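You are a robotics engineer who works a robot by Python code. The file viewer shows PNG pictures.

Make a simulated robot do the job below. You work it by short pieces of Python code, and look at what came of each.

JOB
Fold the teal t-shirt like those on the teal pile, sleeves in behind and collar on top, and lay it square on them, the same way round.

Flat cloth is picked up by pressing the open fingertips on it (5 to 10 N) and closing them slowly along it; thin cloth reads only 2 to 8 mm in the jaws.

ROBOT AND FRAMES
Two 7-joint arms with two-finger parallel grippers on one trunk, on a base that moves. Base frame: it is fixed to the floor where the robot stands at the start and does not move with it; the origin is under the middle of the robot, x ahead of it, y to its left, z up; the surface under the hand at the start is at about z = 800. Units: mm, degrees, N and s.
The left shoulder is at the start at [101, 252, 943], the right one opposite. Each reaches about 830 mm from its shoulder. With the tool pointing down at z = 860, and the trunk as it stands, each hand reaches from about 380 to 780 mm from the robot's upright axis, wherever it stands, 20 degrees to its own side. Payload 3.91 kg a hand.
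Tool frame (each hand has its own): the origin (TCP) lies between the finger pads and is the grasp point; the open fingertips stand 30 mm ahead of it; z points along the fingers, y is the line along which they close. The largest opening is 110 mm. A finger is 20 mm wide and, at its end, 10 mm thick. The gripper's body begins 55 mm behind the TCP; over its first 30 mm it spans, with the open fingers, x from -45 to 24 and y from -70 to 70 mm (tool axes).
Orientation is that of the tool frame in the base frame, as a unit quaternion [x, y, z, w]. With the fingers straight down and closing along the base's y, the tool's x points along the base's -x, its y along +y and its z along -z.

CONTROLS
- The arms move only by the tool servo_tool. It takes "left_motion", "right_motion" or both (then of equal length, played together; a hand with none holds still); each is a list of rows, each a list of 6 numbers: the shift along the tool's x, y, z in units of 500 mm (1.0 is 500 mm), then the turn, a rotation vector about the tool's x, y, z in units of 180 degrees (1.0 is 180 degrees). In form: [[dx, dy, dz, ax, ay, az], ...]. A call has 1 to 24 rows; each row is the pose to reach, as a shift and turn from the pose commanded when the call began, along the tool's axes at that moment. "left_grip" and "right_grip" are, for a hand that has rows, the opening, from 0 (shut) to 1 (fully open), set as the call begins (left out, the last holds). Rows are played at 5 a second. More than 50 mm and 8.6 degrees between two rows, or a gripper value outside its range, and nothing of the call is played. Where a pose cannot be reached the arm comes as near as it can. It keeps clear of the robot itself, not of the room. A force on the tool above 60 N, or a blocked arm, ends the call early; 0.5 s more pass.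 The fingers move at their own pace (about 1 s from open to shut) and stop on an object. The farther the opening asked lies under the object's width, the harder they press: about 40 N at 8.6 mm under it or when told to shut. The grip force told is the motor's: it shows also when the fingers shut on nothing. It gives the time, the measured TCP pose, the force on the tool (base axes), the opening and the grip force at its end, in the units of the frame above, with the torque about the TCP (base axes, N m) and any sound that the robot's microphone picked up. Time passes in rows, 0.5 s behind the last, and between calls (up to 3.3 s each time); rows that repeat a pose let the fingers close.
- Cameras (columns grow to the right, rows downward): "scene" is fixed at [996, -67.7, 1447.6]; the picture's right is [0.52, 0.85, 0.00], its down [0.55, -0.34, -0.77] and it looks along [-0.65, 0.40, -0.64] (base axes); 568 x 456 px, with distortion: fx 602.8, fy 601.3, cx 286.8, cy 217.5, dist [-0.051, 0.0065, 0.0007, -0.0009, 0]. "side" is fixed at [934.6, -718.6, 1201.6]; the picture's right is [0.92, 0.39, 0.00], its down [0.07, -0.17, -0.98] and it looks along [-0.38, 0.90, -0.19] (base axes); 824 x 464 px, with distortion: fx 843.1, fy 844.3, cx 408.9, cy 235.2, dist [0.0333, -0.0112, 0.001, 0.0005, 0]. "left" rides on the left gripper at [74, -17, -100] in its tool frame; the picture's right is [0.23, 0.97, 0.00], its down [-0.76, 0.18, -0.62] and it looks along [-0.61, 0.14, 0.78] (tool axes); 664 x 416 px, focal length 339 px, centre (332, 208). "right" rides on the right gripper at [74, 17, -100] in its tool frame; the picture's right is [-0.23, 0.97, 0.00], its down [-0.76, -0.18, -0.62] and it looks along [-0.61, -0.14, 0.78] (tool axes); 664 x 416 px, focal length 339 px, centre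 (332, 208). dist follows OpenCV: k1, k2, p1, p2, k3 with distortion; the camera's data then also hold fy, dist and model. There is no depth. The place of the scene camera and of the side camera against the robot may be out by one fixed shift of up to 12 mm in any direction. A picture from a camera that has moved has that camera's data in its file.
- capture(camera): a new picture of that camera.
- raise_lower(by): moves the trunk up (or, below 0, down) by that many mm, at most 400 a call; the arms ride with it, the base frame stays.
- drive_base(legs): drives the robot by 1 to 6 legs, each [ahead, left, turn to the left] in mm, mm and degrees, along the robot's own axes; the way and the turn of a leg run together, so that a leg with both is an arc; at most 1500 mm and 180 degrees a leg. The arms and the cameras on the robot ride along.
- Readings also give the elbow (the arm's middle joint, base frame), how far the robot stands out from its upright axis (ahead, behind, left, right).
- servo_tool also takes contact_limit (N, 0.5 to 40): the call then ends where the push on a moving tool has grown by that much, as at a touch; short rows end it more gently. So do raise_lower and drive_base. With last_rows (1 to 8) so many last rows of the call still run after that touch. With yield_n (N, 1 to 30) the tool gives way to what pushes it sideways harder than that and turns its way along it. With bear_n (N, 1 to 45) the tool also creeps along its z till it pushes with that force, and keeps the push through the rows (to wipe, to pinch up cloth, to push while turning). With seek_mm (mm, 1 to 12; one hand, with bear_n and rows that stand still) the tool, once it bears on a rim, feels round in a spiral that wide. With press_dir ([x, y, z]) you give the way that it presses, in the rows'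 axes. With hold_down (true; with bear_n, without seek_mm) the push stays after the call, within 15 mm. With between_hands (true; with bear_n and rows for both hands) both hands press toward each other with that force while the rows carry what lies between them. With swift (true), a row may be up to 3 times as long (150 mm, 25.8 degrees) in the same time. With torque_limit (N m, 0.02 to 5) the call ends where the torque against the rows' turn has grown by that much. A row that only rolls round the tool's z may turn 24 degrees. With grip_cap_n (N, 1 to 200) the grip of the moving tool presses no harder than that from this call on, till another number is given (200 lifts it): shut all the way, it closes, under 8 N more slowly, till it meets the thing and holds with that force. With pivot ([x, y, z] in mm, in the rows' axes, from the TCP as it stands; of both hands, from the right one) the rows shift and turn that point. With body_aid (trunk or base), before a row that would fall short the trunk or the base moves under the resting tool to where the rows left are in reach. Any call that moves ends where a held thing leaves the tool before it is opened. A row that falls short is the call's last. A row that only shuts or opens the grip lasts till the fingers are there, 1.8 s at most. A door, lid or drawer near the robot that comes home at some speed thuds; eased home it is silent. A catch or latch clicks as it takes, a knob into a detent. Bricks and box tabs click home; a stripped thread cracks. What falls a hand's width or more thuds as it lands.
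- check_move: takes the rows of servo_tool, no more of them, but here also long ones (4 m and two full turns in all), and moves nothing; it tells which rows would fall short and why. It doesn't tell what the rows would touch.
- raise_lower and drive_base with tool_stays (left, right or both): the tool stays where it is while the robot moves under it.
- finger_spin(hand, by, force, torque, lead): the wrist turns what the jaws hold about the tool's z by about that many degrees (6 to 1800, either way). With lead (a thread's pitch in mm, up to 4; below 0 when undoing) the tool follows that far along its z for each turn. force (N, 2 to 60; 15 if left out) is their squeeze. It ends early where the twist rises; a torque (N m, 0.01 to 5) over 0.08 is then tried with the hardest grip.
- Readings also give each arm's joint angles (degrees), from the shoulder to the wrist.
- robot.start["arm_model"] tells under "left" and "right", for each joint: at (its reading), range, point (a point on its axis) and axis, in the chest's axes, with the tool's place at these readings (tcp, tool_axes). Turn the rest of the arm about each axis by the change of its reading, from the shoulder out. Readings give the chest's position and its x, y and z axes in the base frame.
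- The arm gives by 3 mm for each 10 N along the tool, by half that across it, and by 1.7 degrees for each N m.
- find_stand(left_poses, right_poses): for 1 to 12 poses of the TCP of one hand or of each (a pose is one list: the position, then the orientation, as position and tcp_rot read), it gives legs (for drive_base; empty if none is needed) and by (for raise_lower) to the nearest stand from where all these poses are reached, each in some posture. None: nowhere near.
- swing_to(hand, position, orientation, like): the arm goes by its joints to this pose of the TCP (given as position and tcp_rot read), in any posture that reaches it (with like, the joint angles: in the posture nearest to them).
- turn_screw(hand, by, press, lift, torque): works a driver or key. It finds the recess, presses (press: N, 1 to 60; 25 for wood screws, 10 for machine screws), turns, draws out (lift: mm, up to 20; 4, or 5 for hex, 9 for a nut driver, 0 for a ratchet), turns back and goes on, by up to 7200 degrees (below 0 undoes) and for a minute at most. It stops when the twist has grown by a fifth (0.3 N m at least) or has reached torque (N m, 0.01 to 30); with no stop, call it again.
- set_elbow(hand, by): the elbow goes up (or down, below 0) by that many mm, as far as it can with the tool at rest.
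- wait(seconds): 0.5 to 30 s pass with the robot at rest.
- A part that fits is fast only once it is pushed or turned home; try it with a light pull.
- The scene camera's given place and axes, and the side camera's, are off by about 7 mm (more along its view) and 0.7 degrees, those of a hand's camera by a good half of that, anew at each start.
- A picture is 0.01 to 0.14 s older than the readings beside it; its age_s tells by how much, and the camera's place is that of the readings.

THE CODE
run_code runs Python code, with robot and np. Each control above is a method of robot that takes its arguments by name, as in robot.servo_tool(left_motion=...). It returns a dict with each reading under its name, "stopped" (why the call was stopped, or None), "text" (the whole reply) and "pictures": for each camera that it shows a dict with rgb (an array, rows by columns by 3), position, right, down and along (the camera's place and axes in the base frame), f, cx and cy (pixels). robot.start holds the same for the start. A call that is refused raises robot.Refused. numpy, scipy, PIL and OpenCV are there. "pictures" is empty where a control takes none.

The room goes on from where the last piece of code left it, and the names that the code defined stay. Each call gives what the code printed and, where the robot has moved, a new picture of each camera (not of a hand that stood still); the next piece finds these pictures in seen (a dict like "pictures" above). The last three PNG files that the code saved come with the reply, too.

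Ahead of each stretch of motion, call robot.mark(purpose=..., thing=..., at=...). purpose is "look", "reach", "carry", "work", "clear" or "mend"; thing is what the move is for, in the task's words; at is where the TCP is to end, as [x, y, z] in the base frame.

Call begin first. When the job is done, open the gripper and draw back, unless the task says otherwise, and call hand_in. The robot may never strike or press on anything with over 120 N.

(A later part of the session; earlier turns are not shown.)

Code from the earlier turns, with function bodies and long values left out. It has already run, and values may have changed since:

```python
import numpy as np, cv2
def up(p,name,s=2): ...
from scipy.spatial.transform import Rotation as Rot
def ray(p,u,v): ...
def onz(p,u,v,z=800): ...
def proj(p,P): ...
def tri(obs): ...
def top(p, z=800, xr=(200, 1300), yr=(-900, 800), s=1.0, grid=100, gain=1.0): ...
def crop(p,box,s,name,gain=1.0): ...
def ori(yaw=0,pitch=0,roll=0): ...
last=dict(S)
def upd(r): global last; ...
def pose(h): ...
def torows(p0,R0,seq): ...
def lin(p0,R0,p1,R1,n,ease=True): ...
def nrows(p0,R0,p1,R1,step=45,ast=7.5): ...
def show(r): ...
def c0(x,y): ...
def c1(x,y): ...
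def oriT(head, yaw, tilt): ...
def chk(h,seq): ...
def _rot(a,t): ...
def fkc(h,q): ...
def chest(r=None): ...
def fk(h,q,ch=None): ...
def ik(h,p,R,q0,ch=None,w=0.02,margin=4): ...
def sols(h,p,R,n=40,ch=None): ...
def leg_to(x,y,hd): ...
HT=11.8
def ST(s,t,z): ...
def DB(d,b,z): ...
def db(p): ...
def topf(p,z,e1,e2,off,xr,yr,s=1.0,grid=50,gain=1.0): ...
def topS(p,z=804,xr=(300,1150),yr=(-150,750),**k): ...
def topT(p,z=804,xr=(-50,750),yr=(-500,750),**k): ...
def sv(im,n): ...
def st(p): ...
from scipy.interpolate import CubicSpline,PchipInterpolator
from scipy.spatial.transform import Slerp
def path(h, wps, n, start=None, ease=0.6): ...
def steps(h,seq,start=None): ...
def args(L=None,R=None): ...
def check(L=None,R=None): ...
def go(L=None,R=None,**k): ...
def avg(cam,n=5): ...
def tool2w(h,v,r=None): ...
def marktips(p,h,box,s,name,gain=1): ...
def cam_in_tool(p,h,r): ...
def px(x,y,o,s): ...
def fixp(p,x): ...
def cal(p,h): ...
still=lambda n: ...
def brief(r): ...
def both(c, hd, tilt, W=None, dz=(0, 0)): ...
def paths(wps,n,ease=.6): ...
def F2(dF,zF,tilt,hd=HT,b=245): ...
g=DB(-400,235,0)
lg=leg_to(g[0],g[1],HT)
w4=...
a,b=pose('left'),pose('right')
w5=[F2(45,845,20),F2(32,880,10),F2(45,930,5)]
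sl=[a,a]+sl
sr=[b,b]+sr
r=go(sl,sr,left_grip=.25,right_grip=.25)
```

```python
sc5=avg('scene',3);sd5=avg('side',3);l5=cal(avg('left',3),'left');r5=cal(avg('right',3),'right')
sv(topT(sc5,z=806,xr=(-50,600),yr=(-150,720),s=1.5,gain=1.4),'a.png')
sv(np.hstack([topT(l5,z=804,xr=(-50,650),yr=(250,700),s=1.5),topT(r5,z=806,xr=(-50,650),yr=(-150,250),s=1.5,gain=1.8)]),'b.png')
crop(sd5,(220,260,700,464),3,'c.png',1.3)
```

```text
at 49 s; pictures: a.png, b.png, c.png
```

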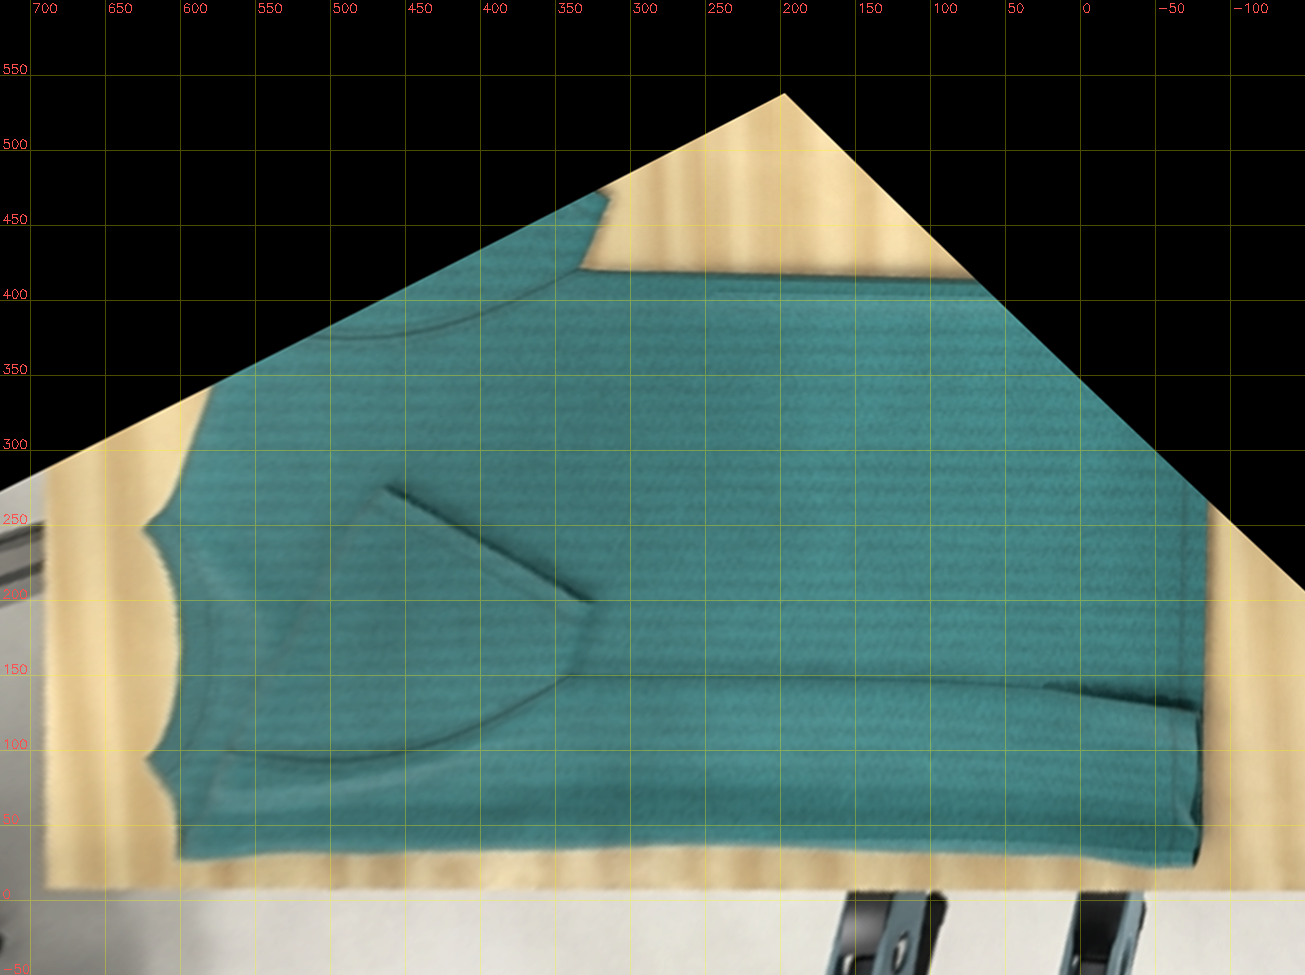

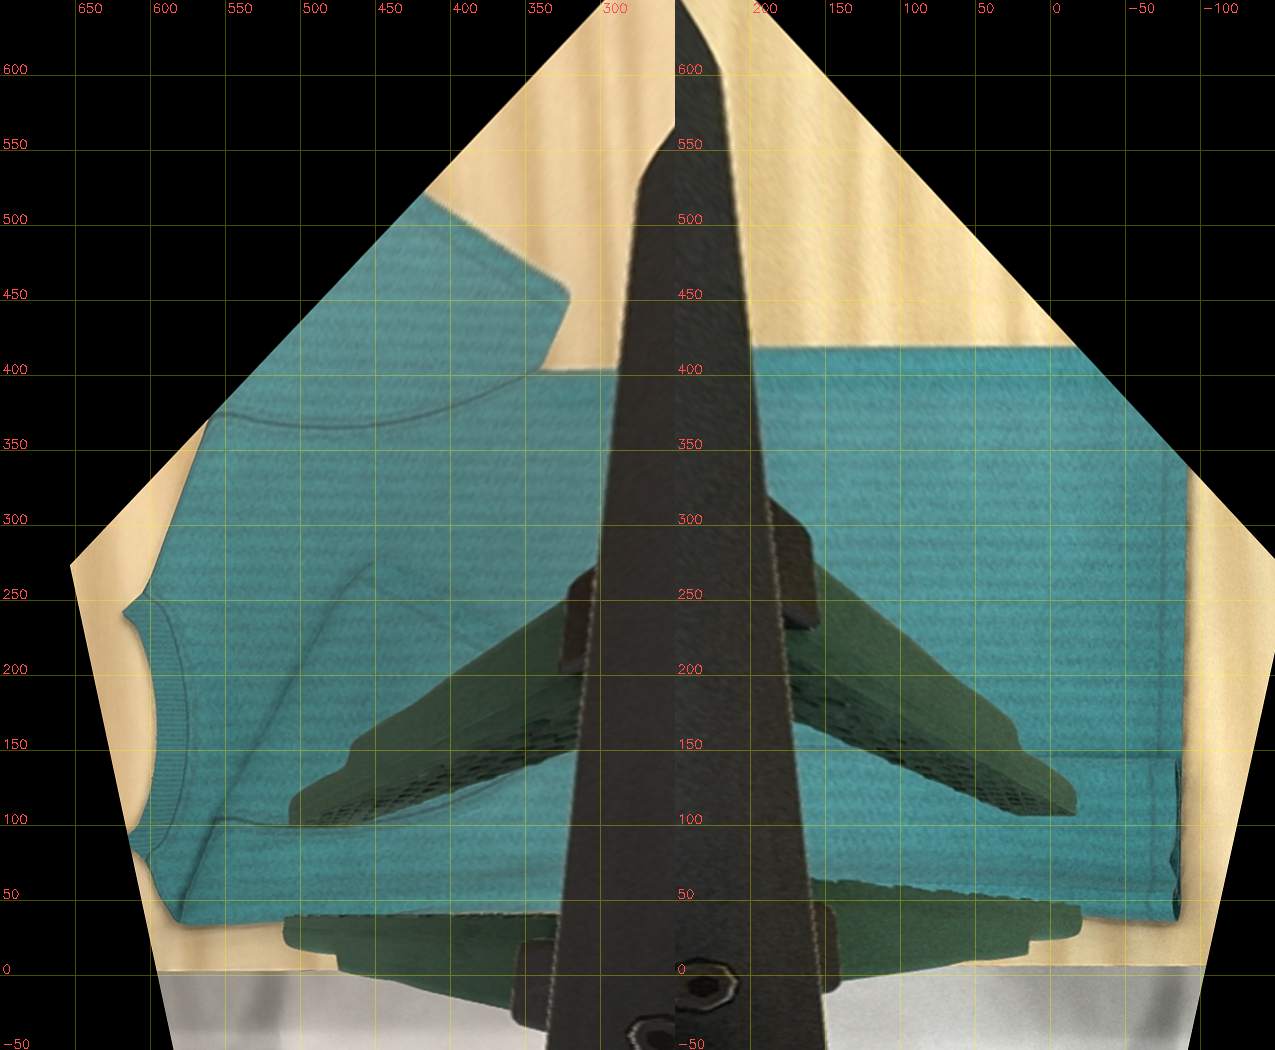

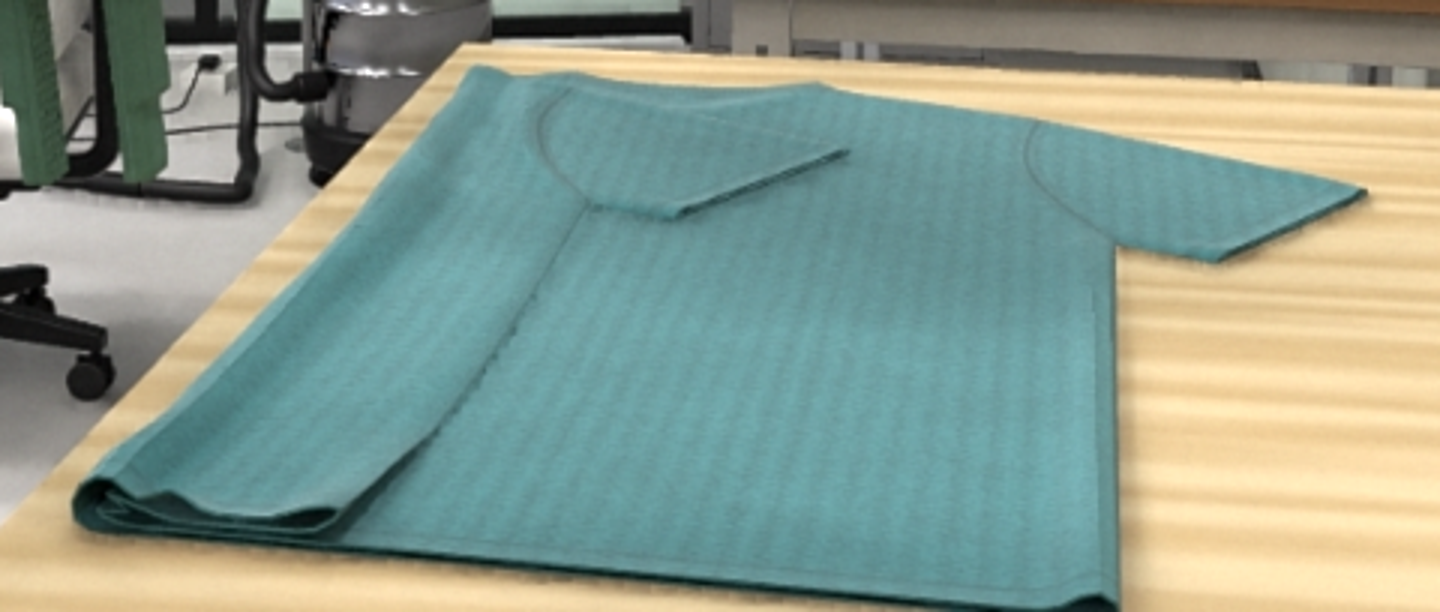

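```python
robot.mark(purpose="reach",thing="teal t-shirt, far sleeve tip and far hem corner",at=list(DB(493,445,835)))
g=DB(-220,85,0);lg=leg_to(g[0],g[1],HT);print(lg)
r=upd(robot.drive_base(legs=[lg]));show(r);print(db(np.array(last['robot x, y, heading'])))
RLt=oriT(HT,-90,0);RRt=oriT(HT,90,0)
sl=path('left',[(DB(440,440,930),RLt),(DB(493,445,875),RLt)],10)
sr=path('right',[(DB(335,-100,935),RRt),(DB(378,-68,875),RRt)],10)
check(sl,sr)
```

```text
[180.4784138145321, -146.81876337793906, 0.5]
stopped None t 51.5
left [517.2, 537.0, 958.9] [0.628, 0.777, 0.032, 0.027] F [0.0, 0.0, -0.1] w 27.7 gf 0.1 q [143.2, 65.0, -68.0, 115.4, 108.1, -115.3, -34.7] el [293.9, 703.1, 993.1]
right [653.1, -81.0, 960.6] [0.778, -0.626, 0.027, -0.036] F [-0.7, 0.2, 0.0] w 27.0 gf 0.0 q [147.9, 61.1, -73.5, 116.1, 109.9, -112.0, -30.2] el [535.1, -341.0, 1010.2]
[158.3, 114.4, 11.9] [238.9, 136.7, 954.1] [-201.0, 313.0]
[-216.65094403   79.61070427   11.9       ]
[(np.float64(37.2), np.float64(0.8)), (np.float64(29.4), np.float64(1.0))] every row is in reach
at 51 s; pictures: scene, right, left, side
```

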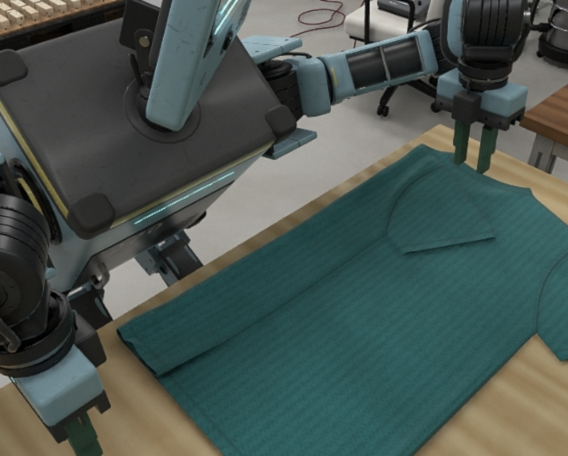

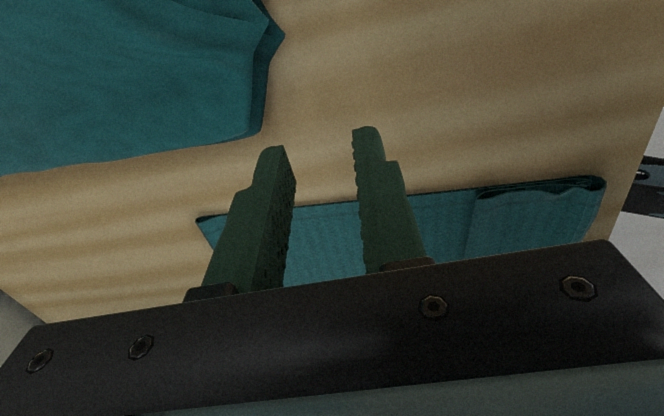

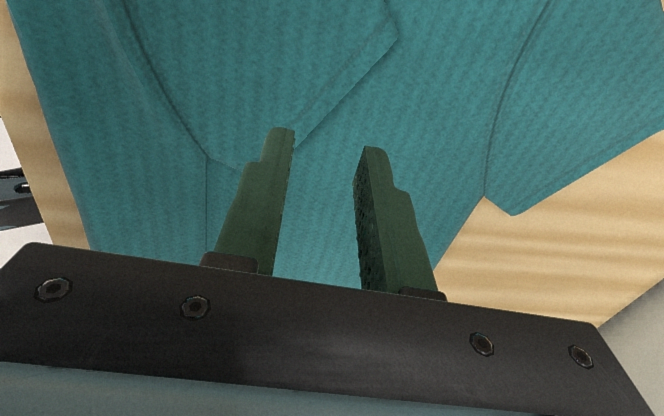

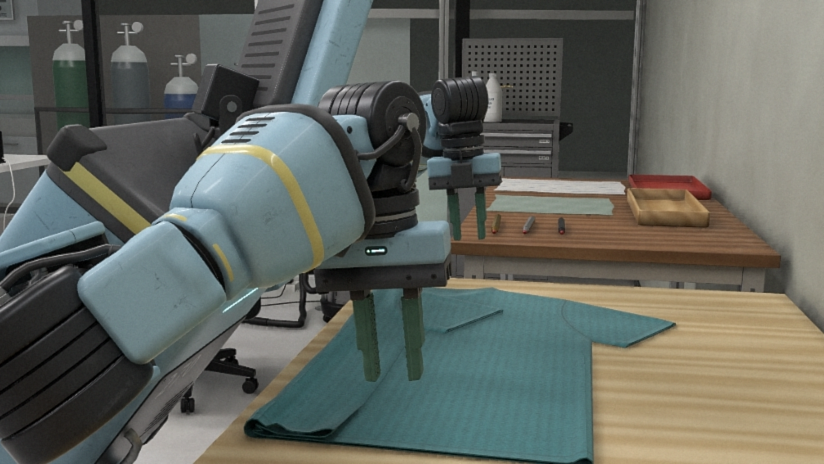

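```python
r6=cal(avg('right',3),'right');l6=cal(avg('left',3),'left')
r=go(sl,sr,left_grip=.47,right_grip=.47)
r7=cal(avg('right',3),'right');l7=cal(avg('left',3),'left')
sv(np.hstack([topT(l7,z=802,xr=(330,600),yr=(300,560),s=2.6),topT(r7,z=804,xr=(230,500),yr=(-150,100),s=2.6,gain=1.8)]),'a.png')
crop(r6,(0,0,330,200),4,'b.png',2)
```

```text
stopped None t 53.9
left [778.1, 616.5, 875.6] [0.63, 0.777, 0.0, 0.0] F [-0.1, -0.1, -0.2] w 51.7 gf 0.0 q [139.1, 23.8, -85.9, 30.0, 87.6, -102.2, -83.9] el [482.0, 556.1, 1002.0]
right [770.4, 91.6, 875.9] [0.777, -0.629, 0.002, -0.001] F [-0.6, 0.6, 0.4] w 52.2 gf 0.0 q [140.6, 28.9, -86.7, 83.2, 99.1, -100.1, -34.5] el [628.1, -175.0, 1006.8]
[158.6, 114.2, 11.9] [238.5, 136.3, 955.6] [-201.0, 313.0]
at 54 s; pictures: scene, right, left, side, a.png, b.png
```

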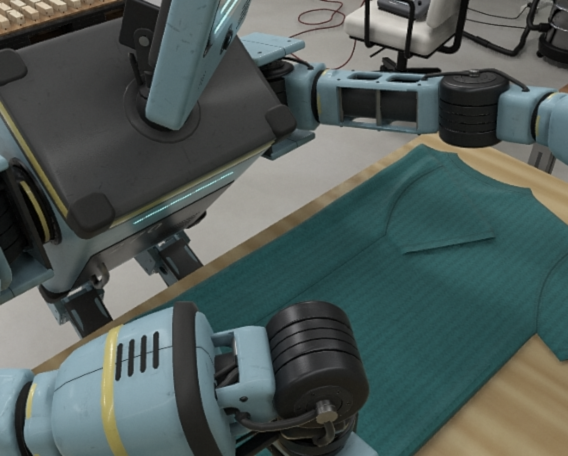

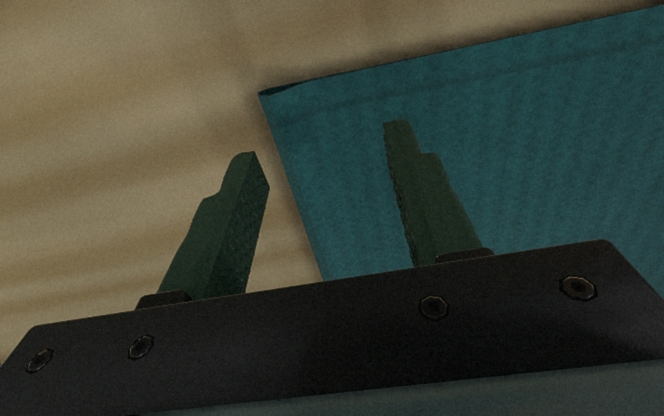

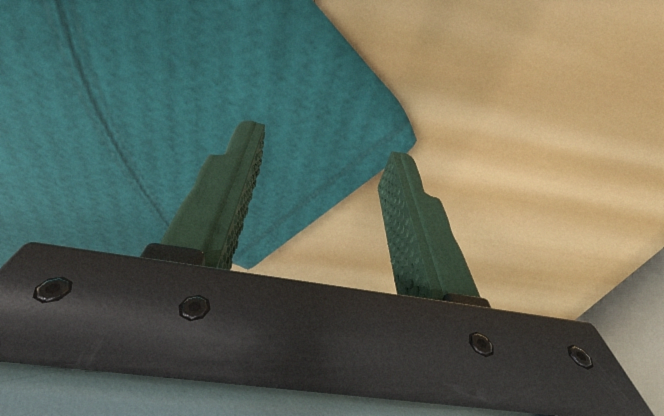

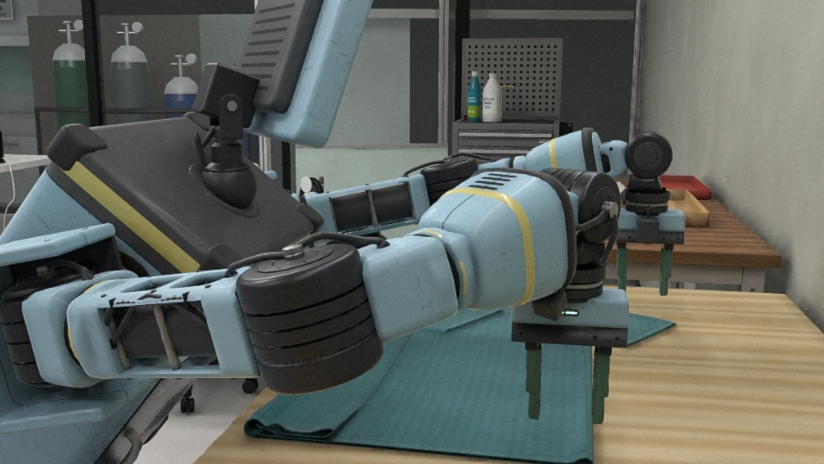

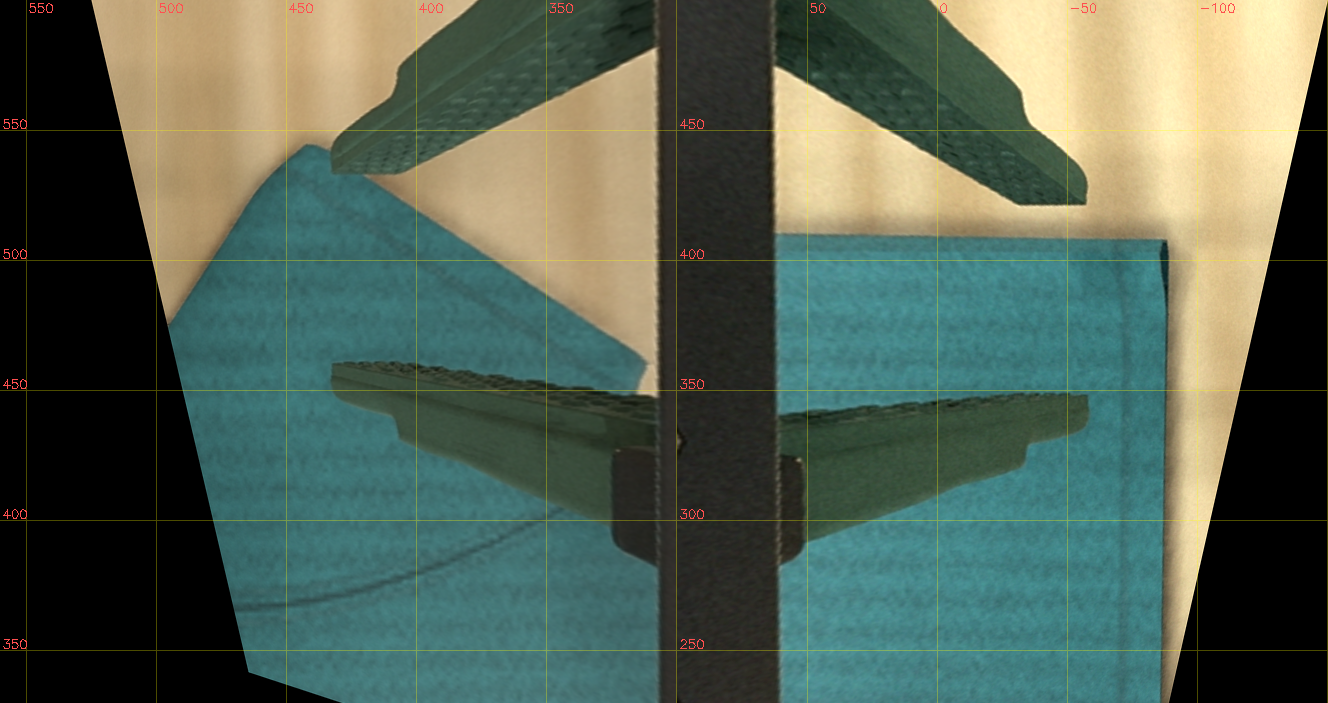

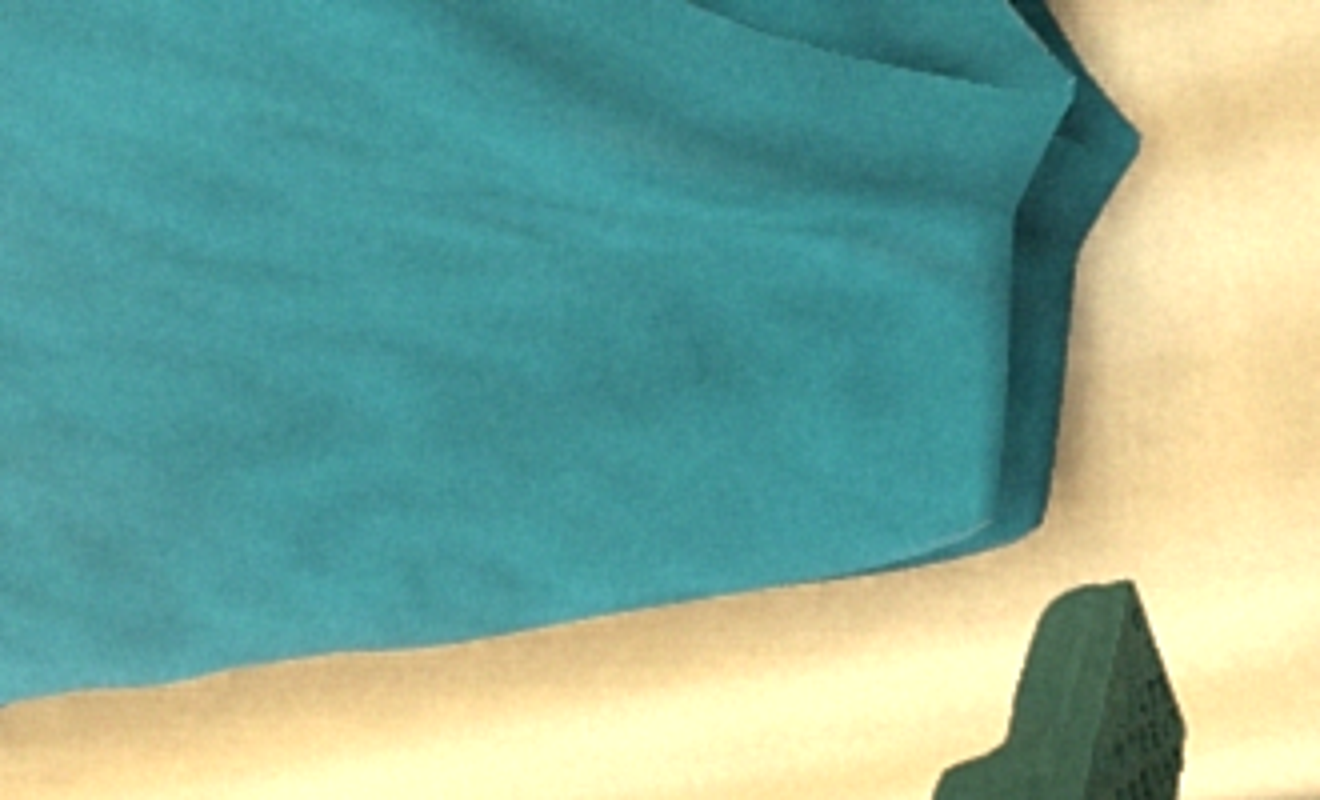

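```python
sl=path('left',[(DB(502,441,838),RLt)],3);sr=path('right',[(DB(372,-70,841),RRt)],3)
r=go(sl,sr)
r=upd(robot.servo_tool(left_motion=still(5),right_motion=still(5),bear_n=7));brief(r)
crop(avg('right',3),(180,60,480,240),3,'a.png',2.2);crop(avg('left',3),(200,60,500,240),3,'b.png',1.4)
```

```text
stopped None t 54.9
left [788.4, 615.4, 837.8] [0.63, 0.777, 0.0, 0.0] F [-0.4, 0.1, -0.1] w 51.7 gf 0.1 q [135.5, 22.1, -85.3, 27.1, 86.4, -98.8, -85.2] el [490.2, 548.1, 983.0]
right [765.0, 88.5, 840.6] [0.775, -0.633, -0.002, 0.0] F [-0.7, 0.3, 0.1] w 52.2 gf 0.1 q [137.1, 30.9, -87.3, 87.1, 97.0, -97.2, -32.4] el [629.0, -186.1, 988.1]
[158.6, 114.2, 11.9] [238.8, 136.2, 955.4] [-201.0, 313.0]
56.2 None [('left', 829.0, 51.5, [1.9, -0.5, 7.8], 0.0), ('right', 833.4, 52.0, [0.9, 0.9, 8.2], 0.0)]
at 56 s; pictures: scene, right, left, side, a.png, b.png
```

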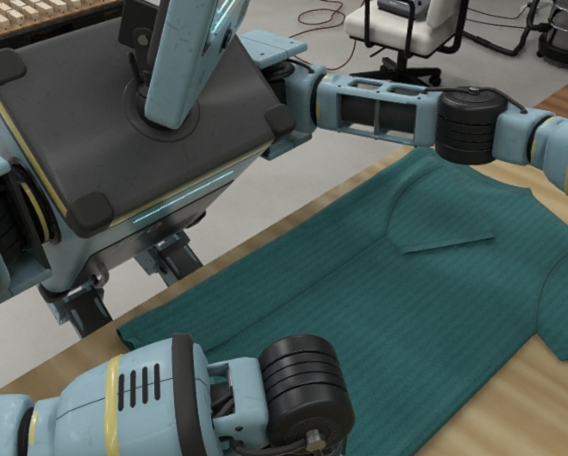

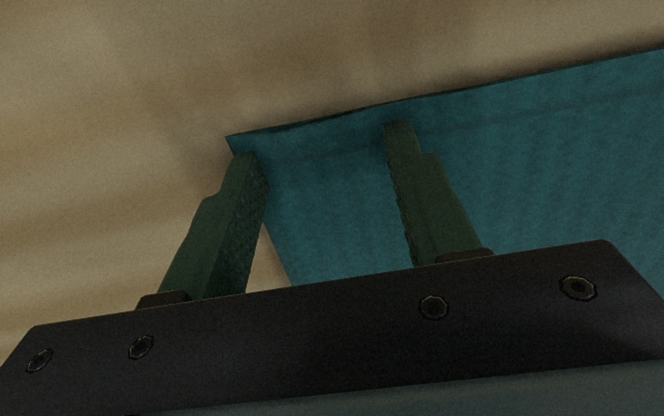

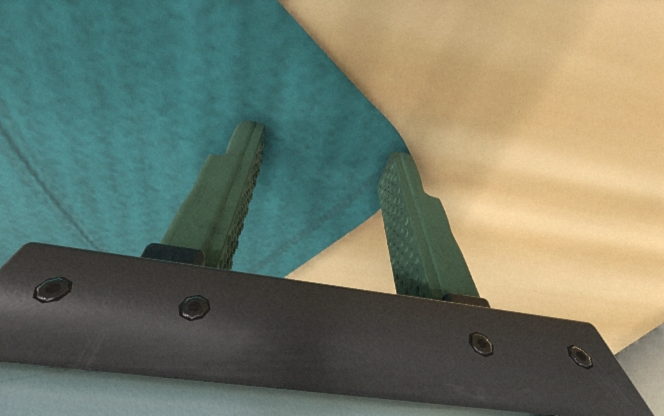

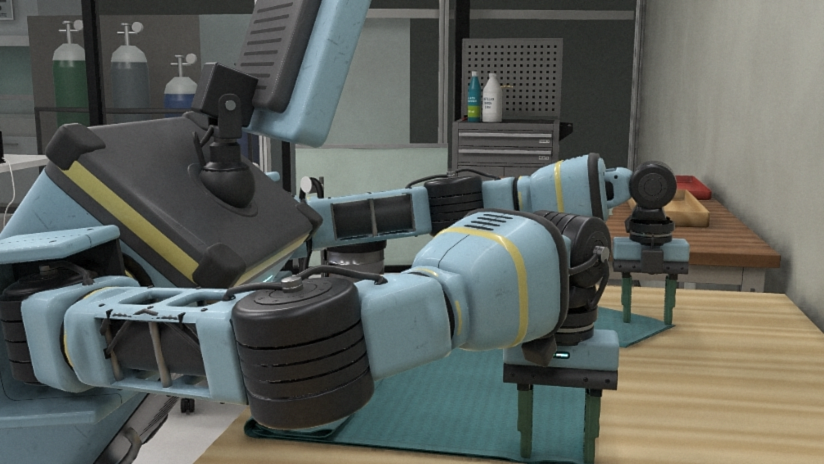

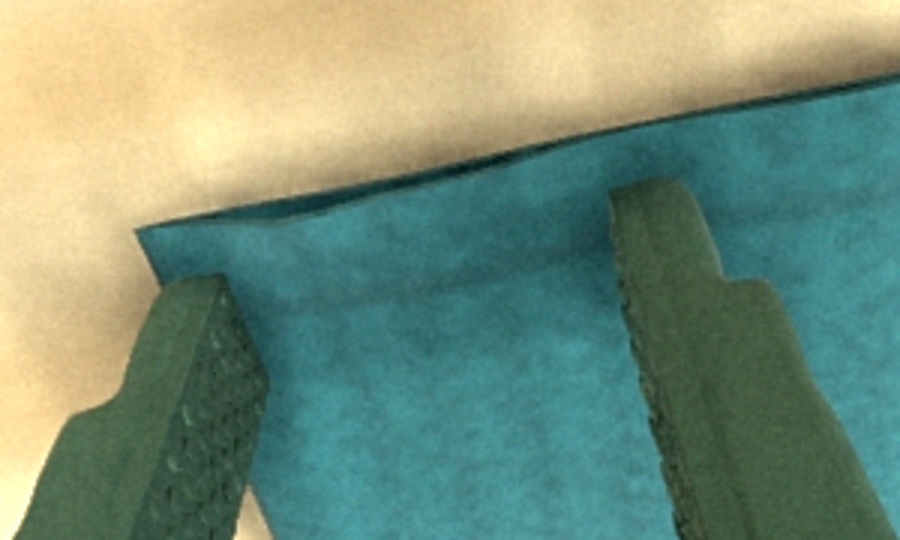

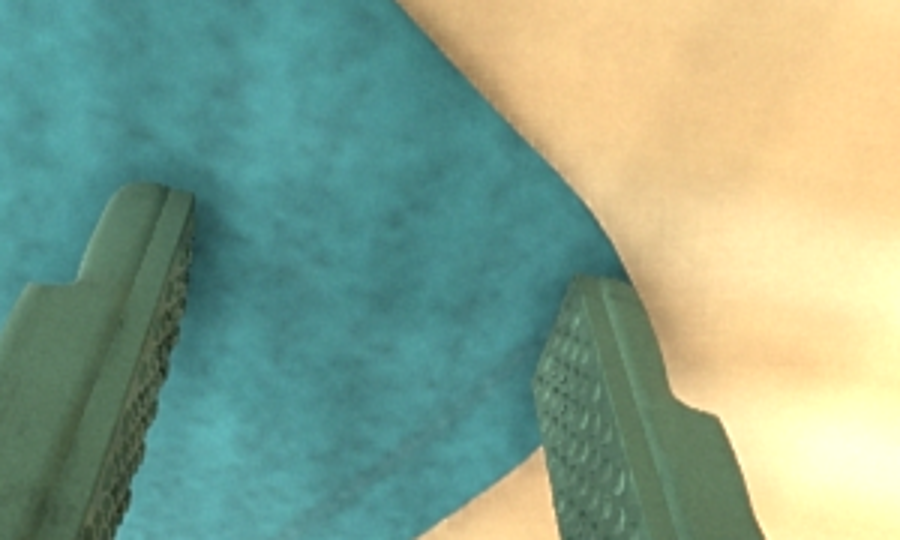

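```python
robot.mark(purpose="work",thing="teal t-shirt: pinch the sleeve tip and the hem corner",at=list(DB(372,-70,833)))
for g,n in((0.32,1),(0.16,1),(0.0,2)):
    r=upd(robot.servo_tool(left_motion=still(n),right_motion=still(n),left_grip=g,right_grip=g,bear_n=7));brief(r)
r8=cal(avg('right',3),'right');l8=cal(avg('left',3),'left');sc8=avg('scene',3)
crop(r8,(180,60,480,240),3,'a.png',2.2);crop(l8,(200,60,500,240),3,'b.png',1.4)
sv(topT(sc8,z=806,xr=(-50,600),yr=(-150,720),s=1.3,gain=1.4),'c.png')
print(db(pose('left')[0]),db(pose('right')[0]))
```

```text
59.8 None [('left', 828.9, 35.0, [-1.4, -0.2, 6.9], 1.0), ('right', 833.4, 35.4, [0.9, 0.4, 7.4], 0.1)]
60.8 None [('left', 828.9, 17.1, [-1.1, 0.0, 6.2], 0.8), ('right', 833.4, 16.3, [-1.7, 0.0, 8.1], 1.1)]
62.2 None [('left', 828.9, 3.4, [-0.3, -1.1, 7.0], 39.5), ('right', 833.5, 3.5, [-1.2, 0.8, 5.8], 34.0)]
[501.46826627 441.19947595 828.9       ] [370.71591291 -69.76009397 833.5       ]
at 62 s; pictures: scene, right, left, side, a.png, b.png, c.png
```

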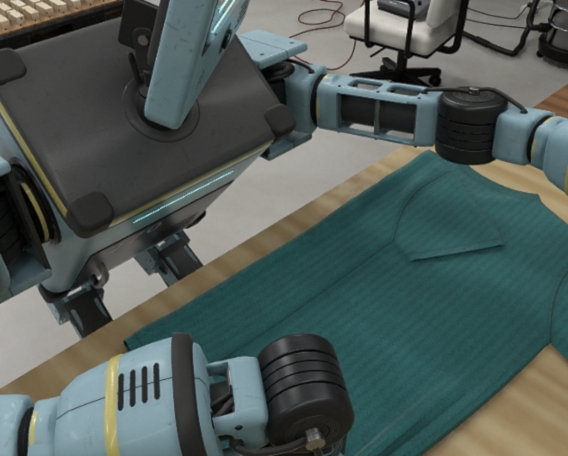

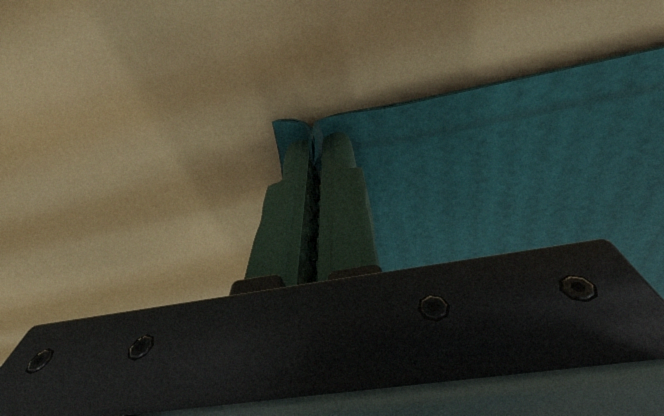

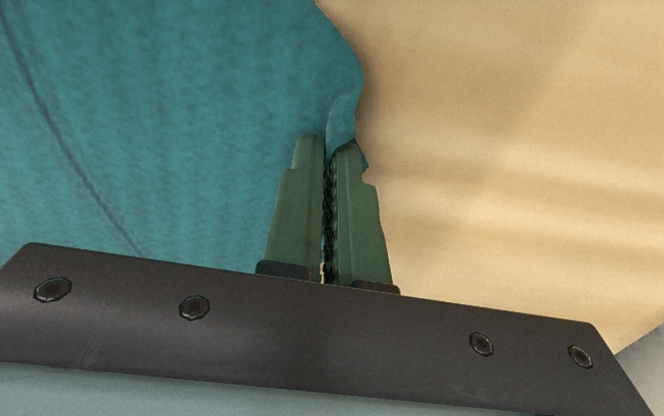

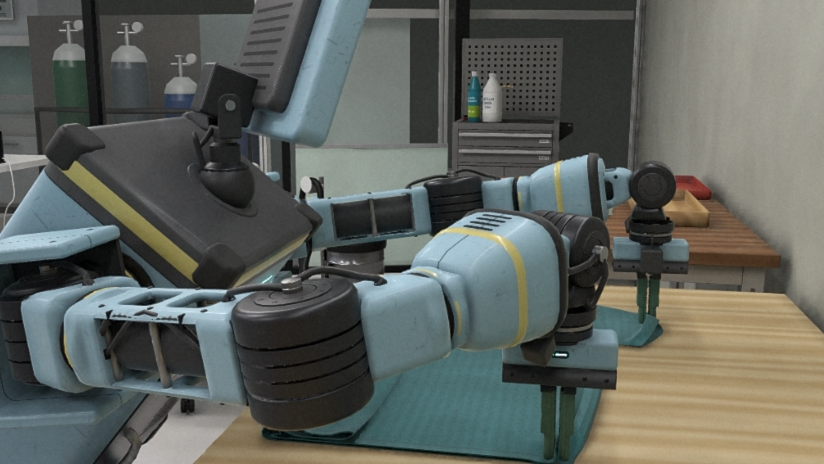

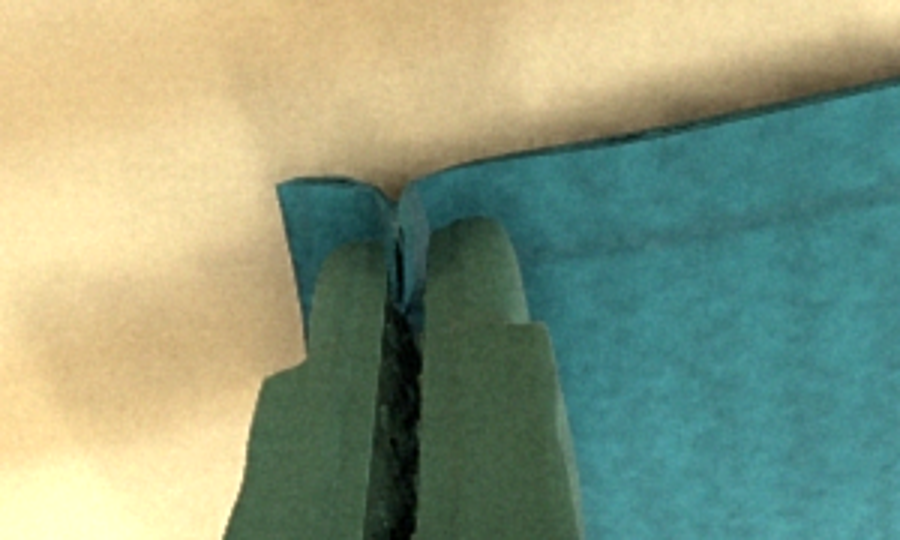

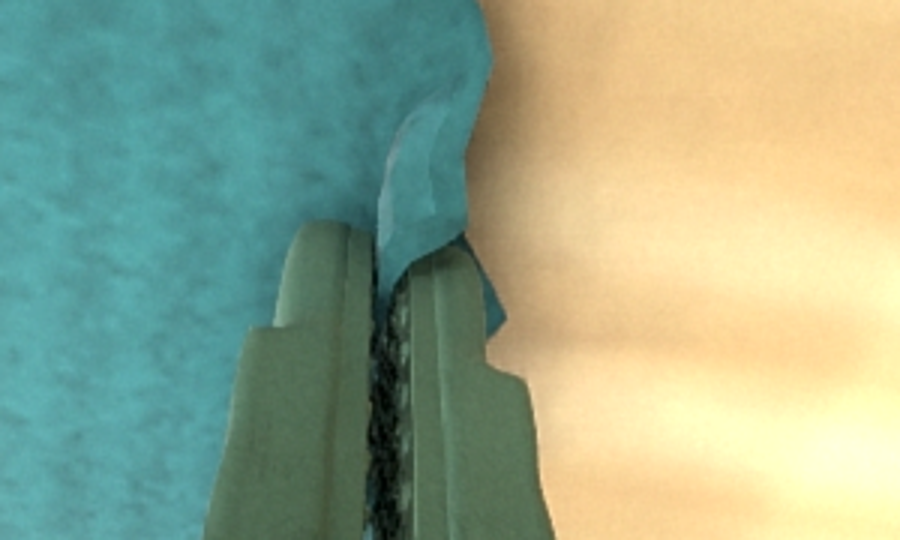

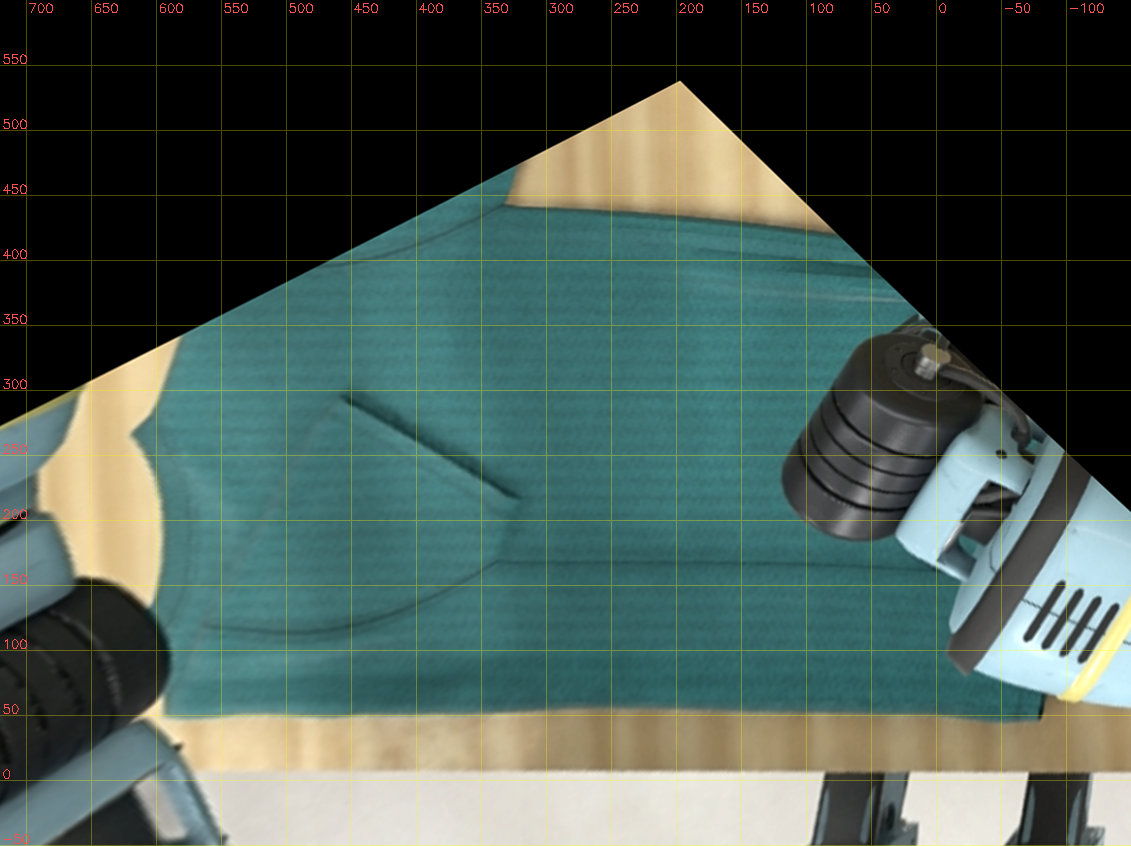

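```python
def FP(h,d,b,zF,tilt,hd=HT):
    t=np.radians(tilt);return (DB(d-30*np.sin(t),b,zF+30*np.cos(t)),oriT(hd,-90 if h=='left' else 90,tilt))
ZL,ZR=799,803
def tpath(keys,n,ease=.5):
    # keys: list of (u,p,R) with common timing for both hands
    u=np.array([k[0] for k in keys]);f=PchipInterpolator(u,np.array([k[1] for k in keys]));s_=Slerp(u,Rot.concatenate([k[2] for k in keys]))
    t=np.arange(1,n+1)/n;t=np.clip((1-ease)*t+ease*(3*t*t-2*t**3),0,1)*u[-1]
    return [(f(x),s_(x)) for x in t]
def mk(tl):
    KL=[(500,441,0,0),(442,444,66,0),(382,444,127,2),(328,443,165,8),(270,443,138,14),(212,443,80,tl*.8),(165,441,30,tl)]
    KR=[(370,-70,0,0),(357,-71,22,0),(342,-71,40,3),(326,-71,54,10),(311,-71,50,18),(298,-71,39,26),(288,-70,27,32)]
    U=[0,1,2,2.8,3.6,4.6,5.5]
    kl=[(0,*pose('left'))]+[(u,*FP('left',d,b,ZL+h,t)) for u,(d,b,h,t) in list(zip(U,KL))[1:]]
    kr=[(0,*pose('right'))]+[(u,*FP('right',d,b,ZR+h,t)) for u,(d,b,h,t) in list(zip(U,KR))[1:]]
    return kl,kr
for tl in(30,24,18,10):
    kl,kr=mk(tl);sl,sr=tpath(kl,24),tpath(kr,24)
    txt=robot.check_move(**args(sl,sr))['text'];print(tl,steps('left',sl),txt[:200])
    if txt.startswith('every'): break
```

```text
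30 (np.float64(26.5), np.float64(2.7)) left hand would fall short: row 22, 23, 24 (row 22: joint 4 at its end (1 is at the shoulder); short by 15.0 mm and 1.0 degrees; the last pose is in reach with the trunk moved by -100.0 mm; with body_
24 (np.float64(26.5), np.float64(2.1)) left hand would fall short: row 23, 24 (row 23: joint 4 at its end (1 is at the shoulder); short by 9.0 mm and 1.0 degrees; the last pose is in reach with the trunk moved by -100.0 mm; with body_aid t
18 (np.float64(26.5), np.float64(2.1)) every row is in reach
at 62 s; pictures: scene, side
```

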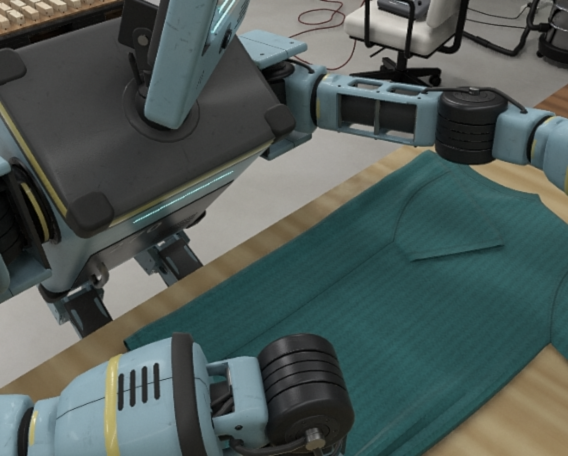

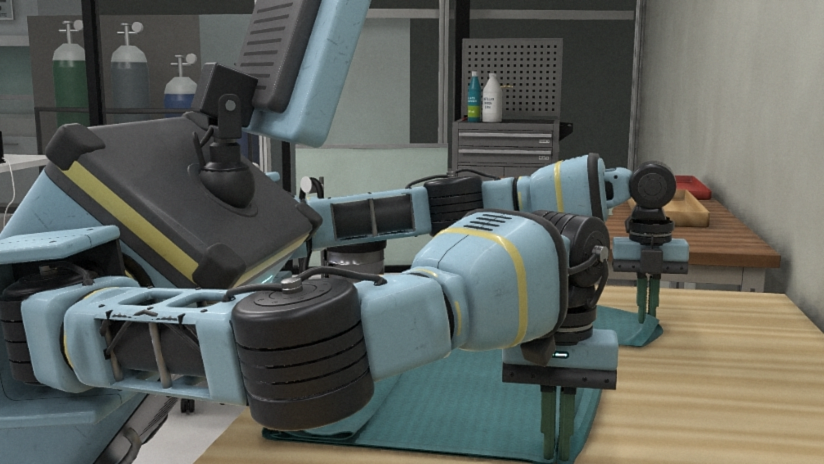

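```python
robot.mark(purpose="work",thing="teal t-shirt: fold the second side and sleeve in",at=list(kl[-1][1]))
sl,sr=tpath(kl[:5],14),tpath(kr[:5],14)
r=go(sl,sr)
```

```text
stopped None t 65.5
left [554.2, 567.7, 961.6] [0.627, 0.77, 0.093, 0.074] F [0.2, -0.2, -0.1] w 3.4 gf 39.4 q [149.9, 67.2, -77.7, 111.8, 100.1, -106.6, -44.0] el [278.9, 704.9, 1003.9]
right [698.4, 73.1, 878.3] [0.767, -0.623, 0.098, -0.119] F [-0.6, 0.4, -0.5] w 3.4 gf 33.2 q [141.9, 40.6, -84.1, 115.6, 87.9, -94.3, -14.9] el [606.8, -240.1, 1005.9]
[158.6, 114.2, 11.9] [239.1, 136.4, 954.4] [-201.0, 313.0]
at 66 s; pictures: scene, right, left, side
```

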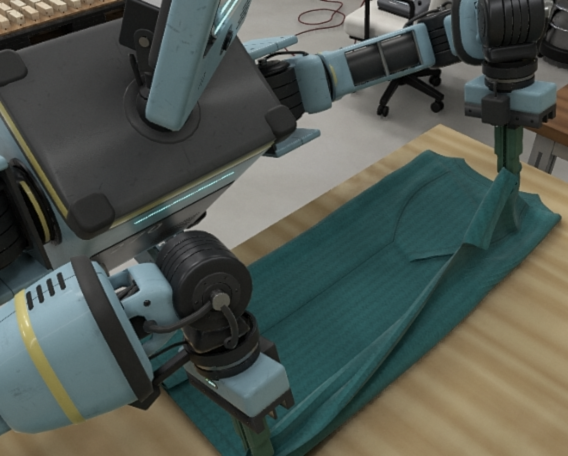

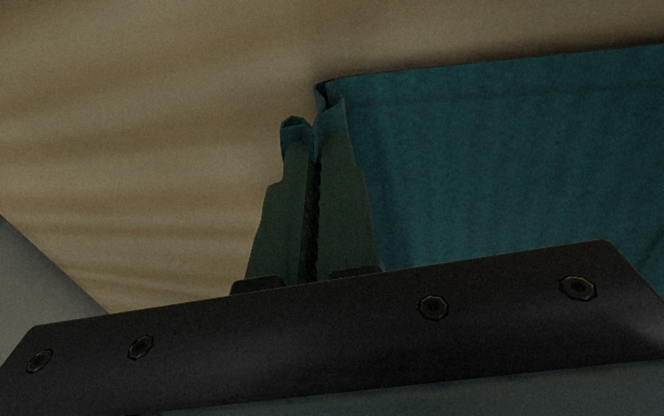

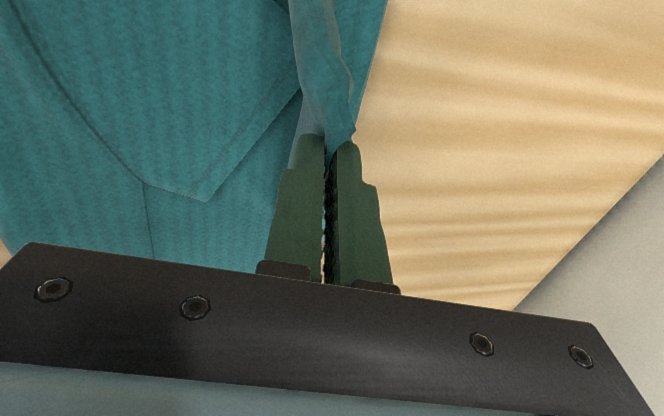

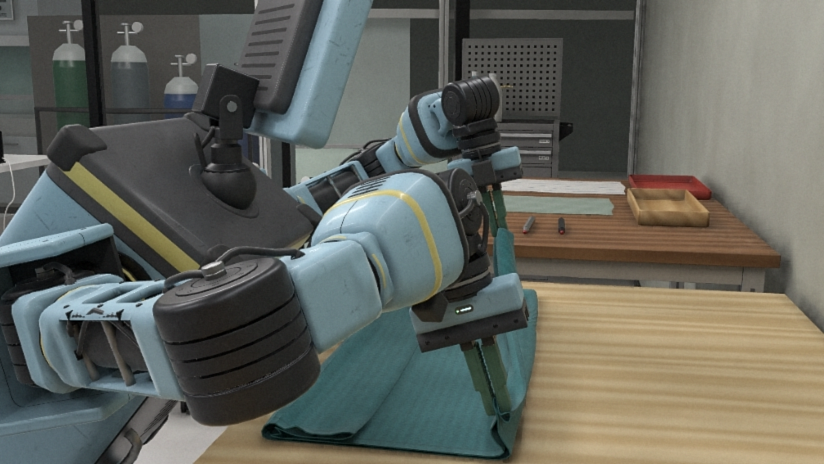

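```python
s9=avg('scene',4);crop(s9,(230,130,568,456),4,'a.png',1.7)
crop(avg('side',3),(380,150,600,464),4,'b.png',1.4)
sv(topT(s9,z=806,xr=(-50,600),yr=(-150,720),s=1.3,gain=1.4),'c.png')
```

```text
at 67 s; pictures: a.png, b.png, c.png
```

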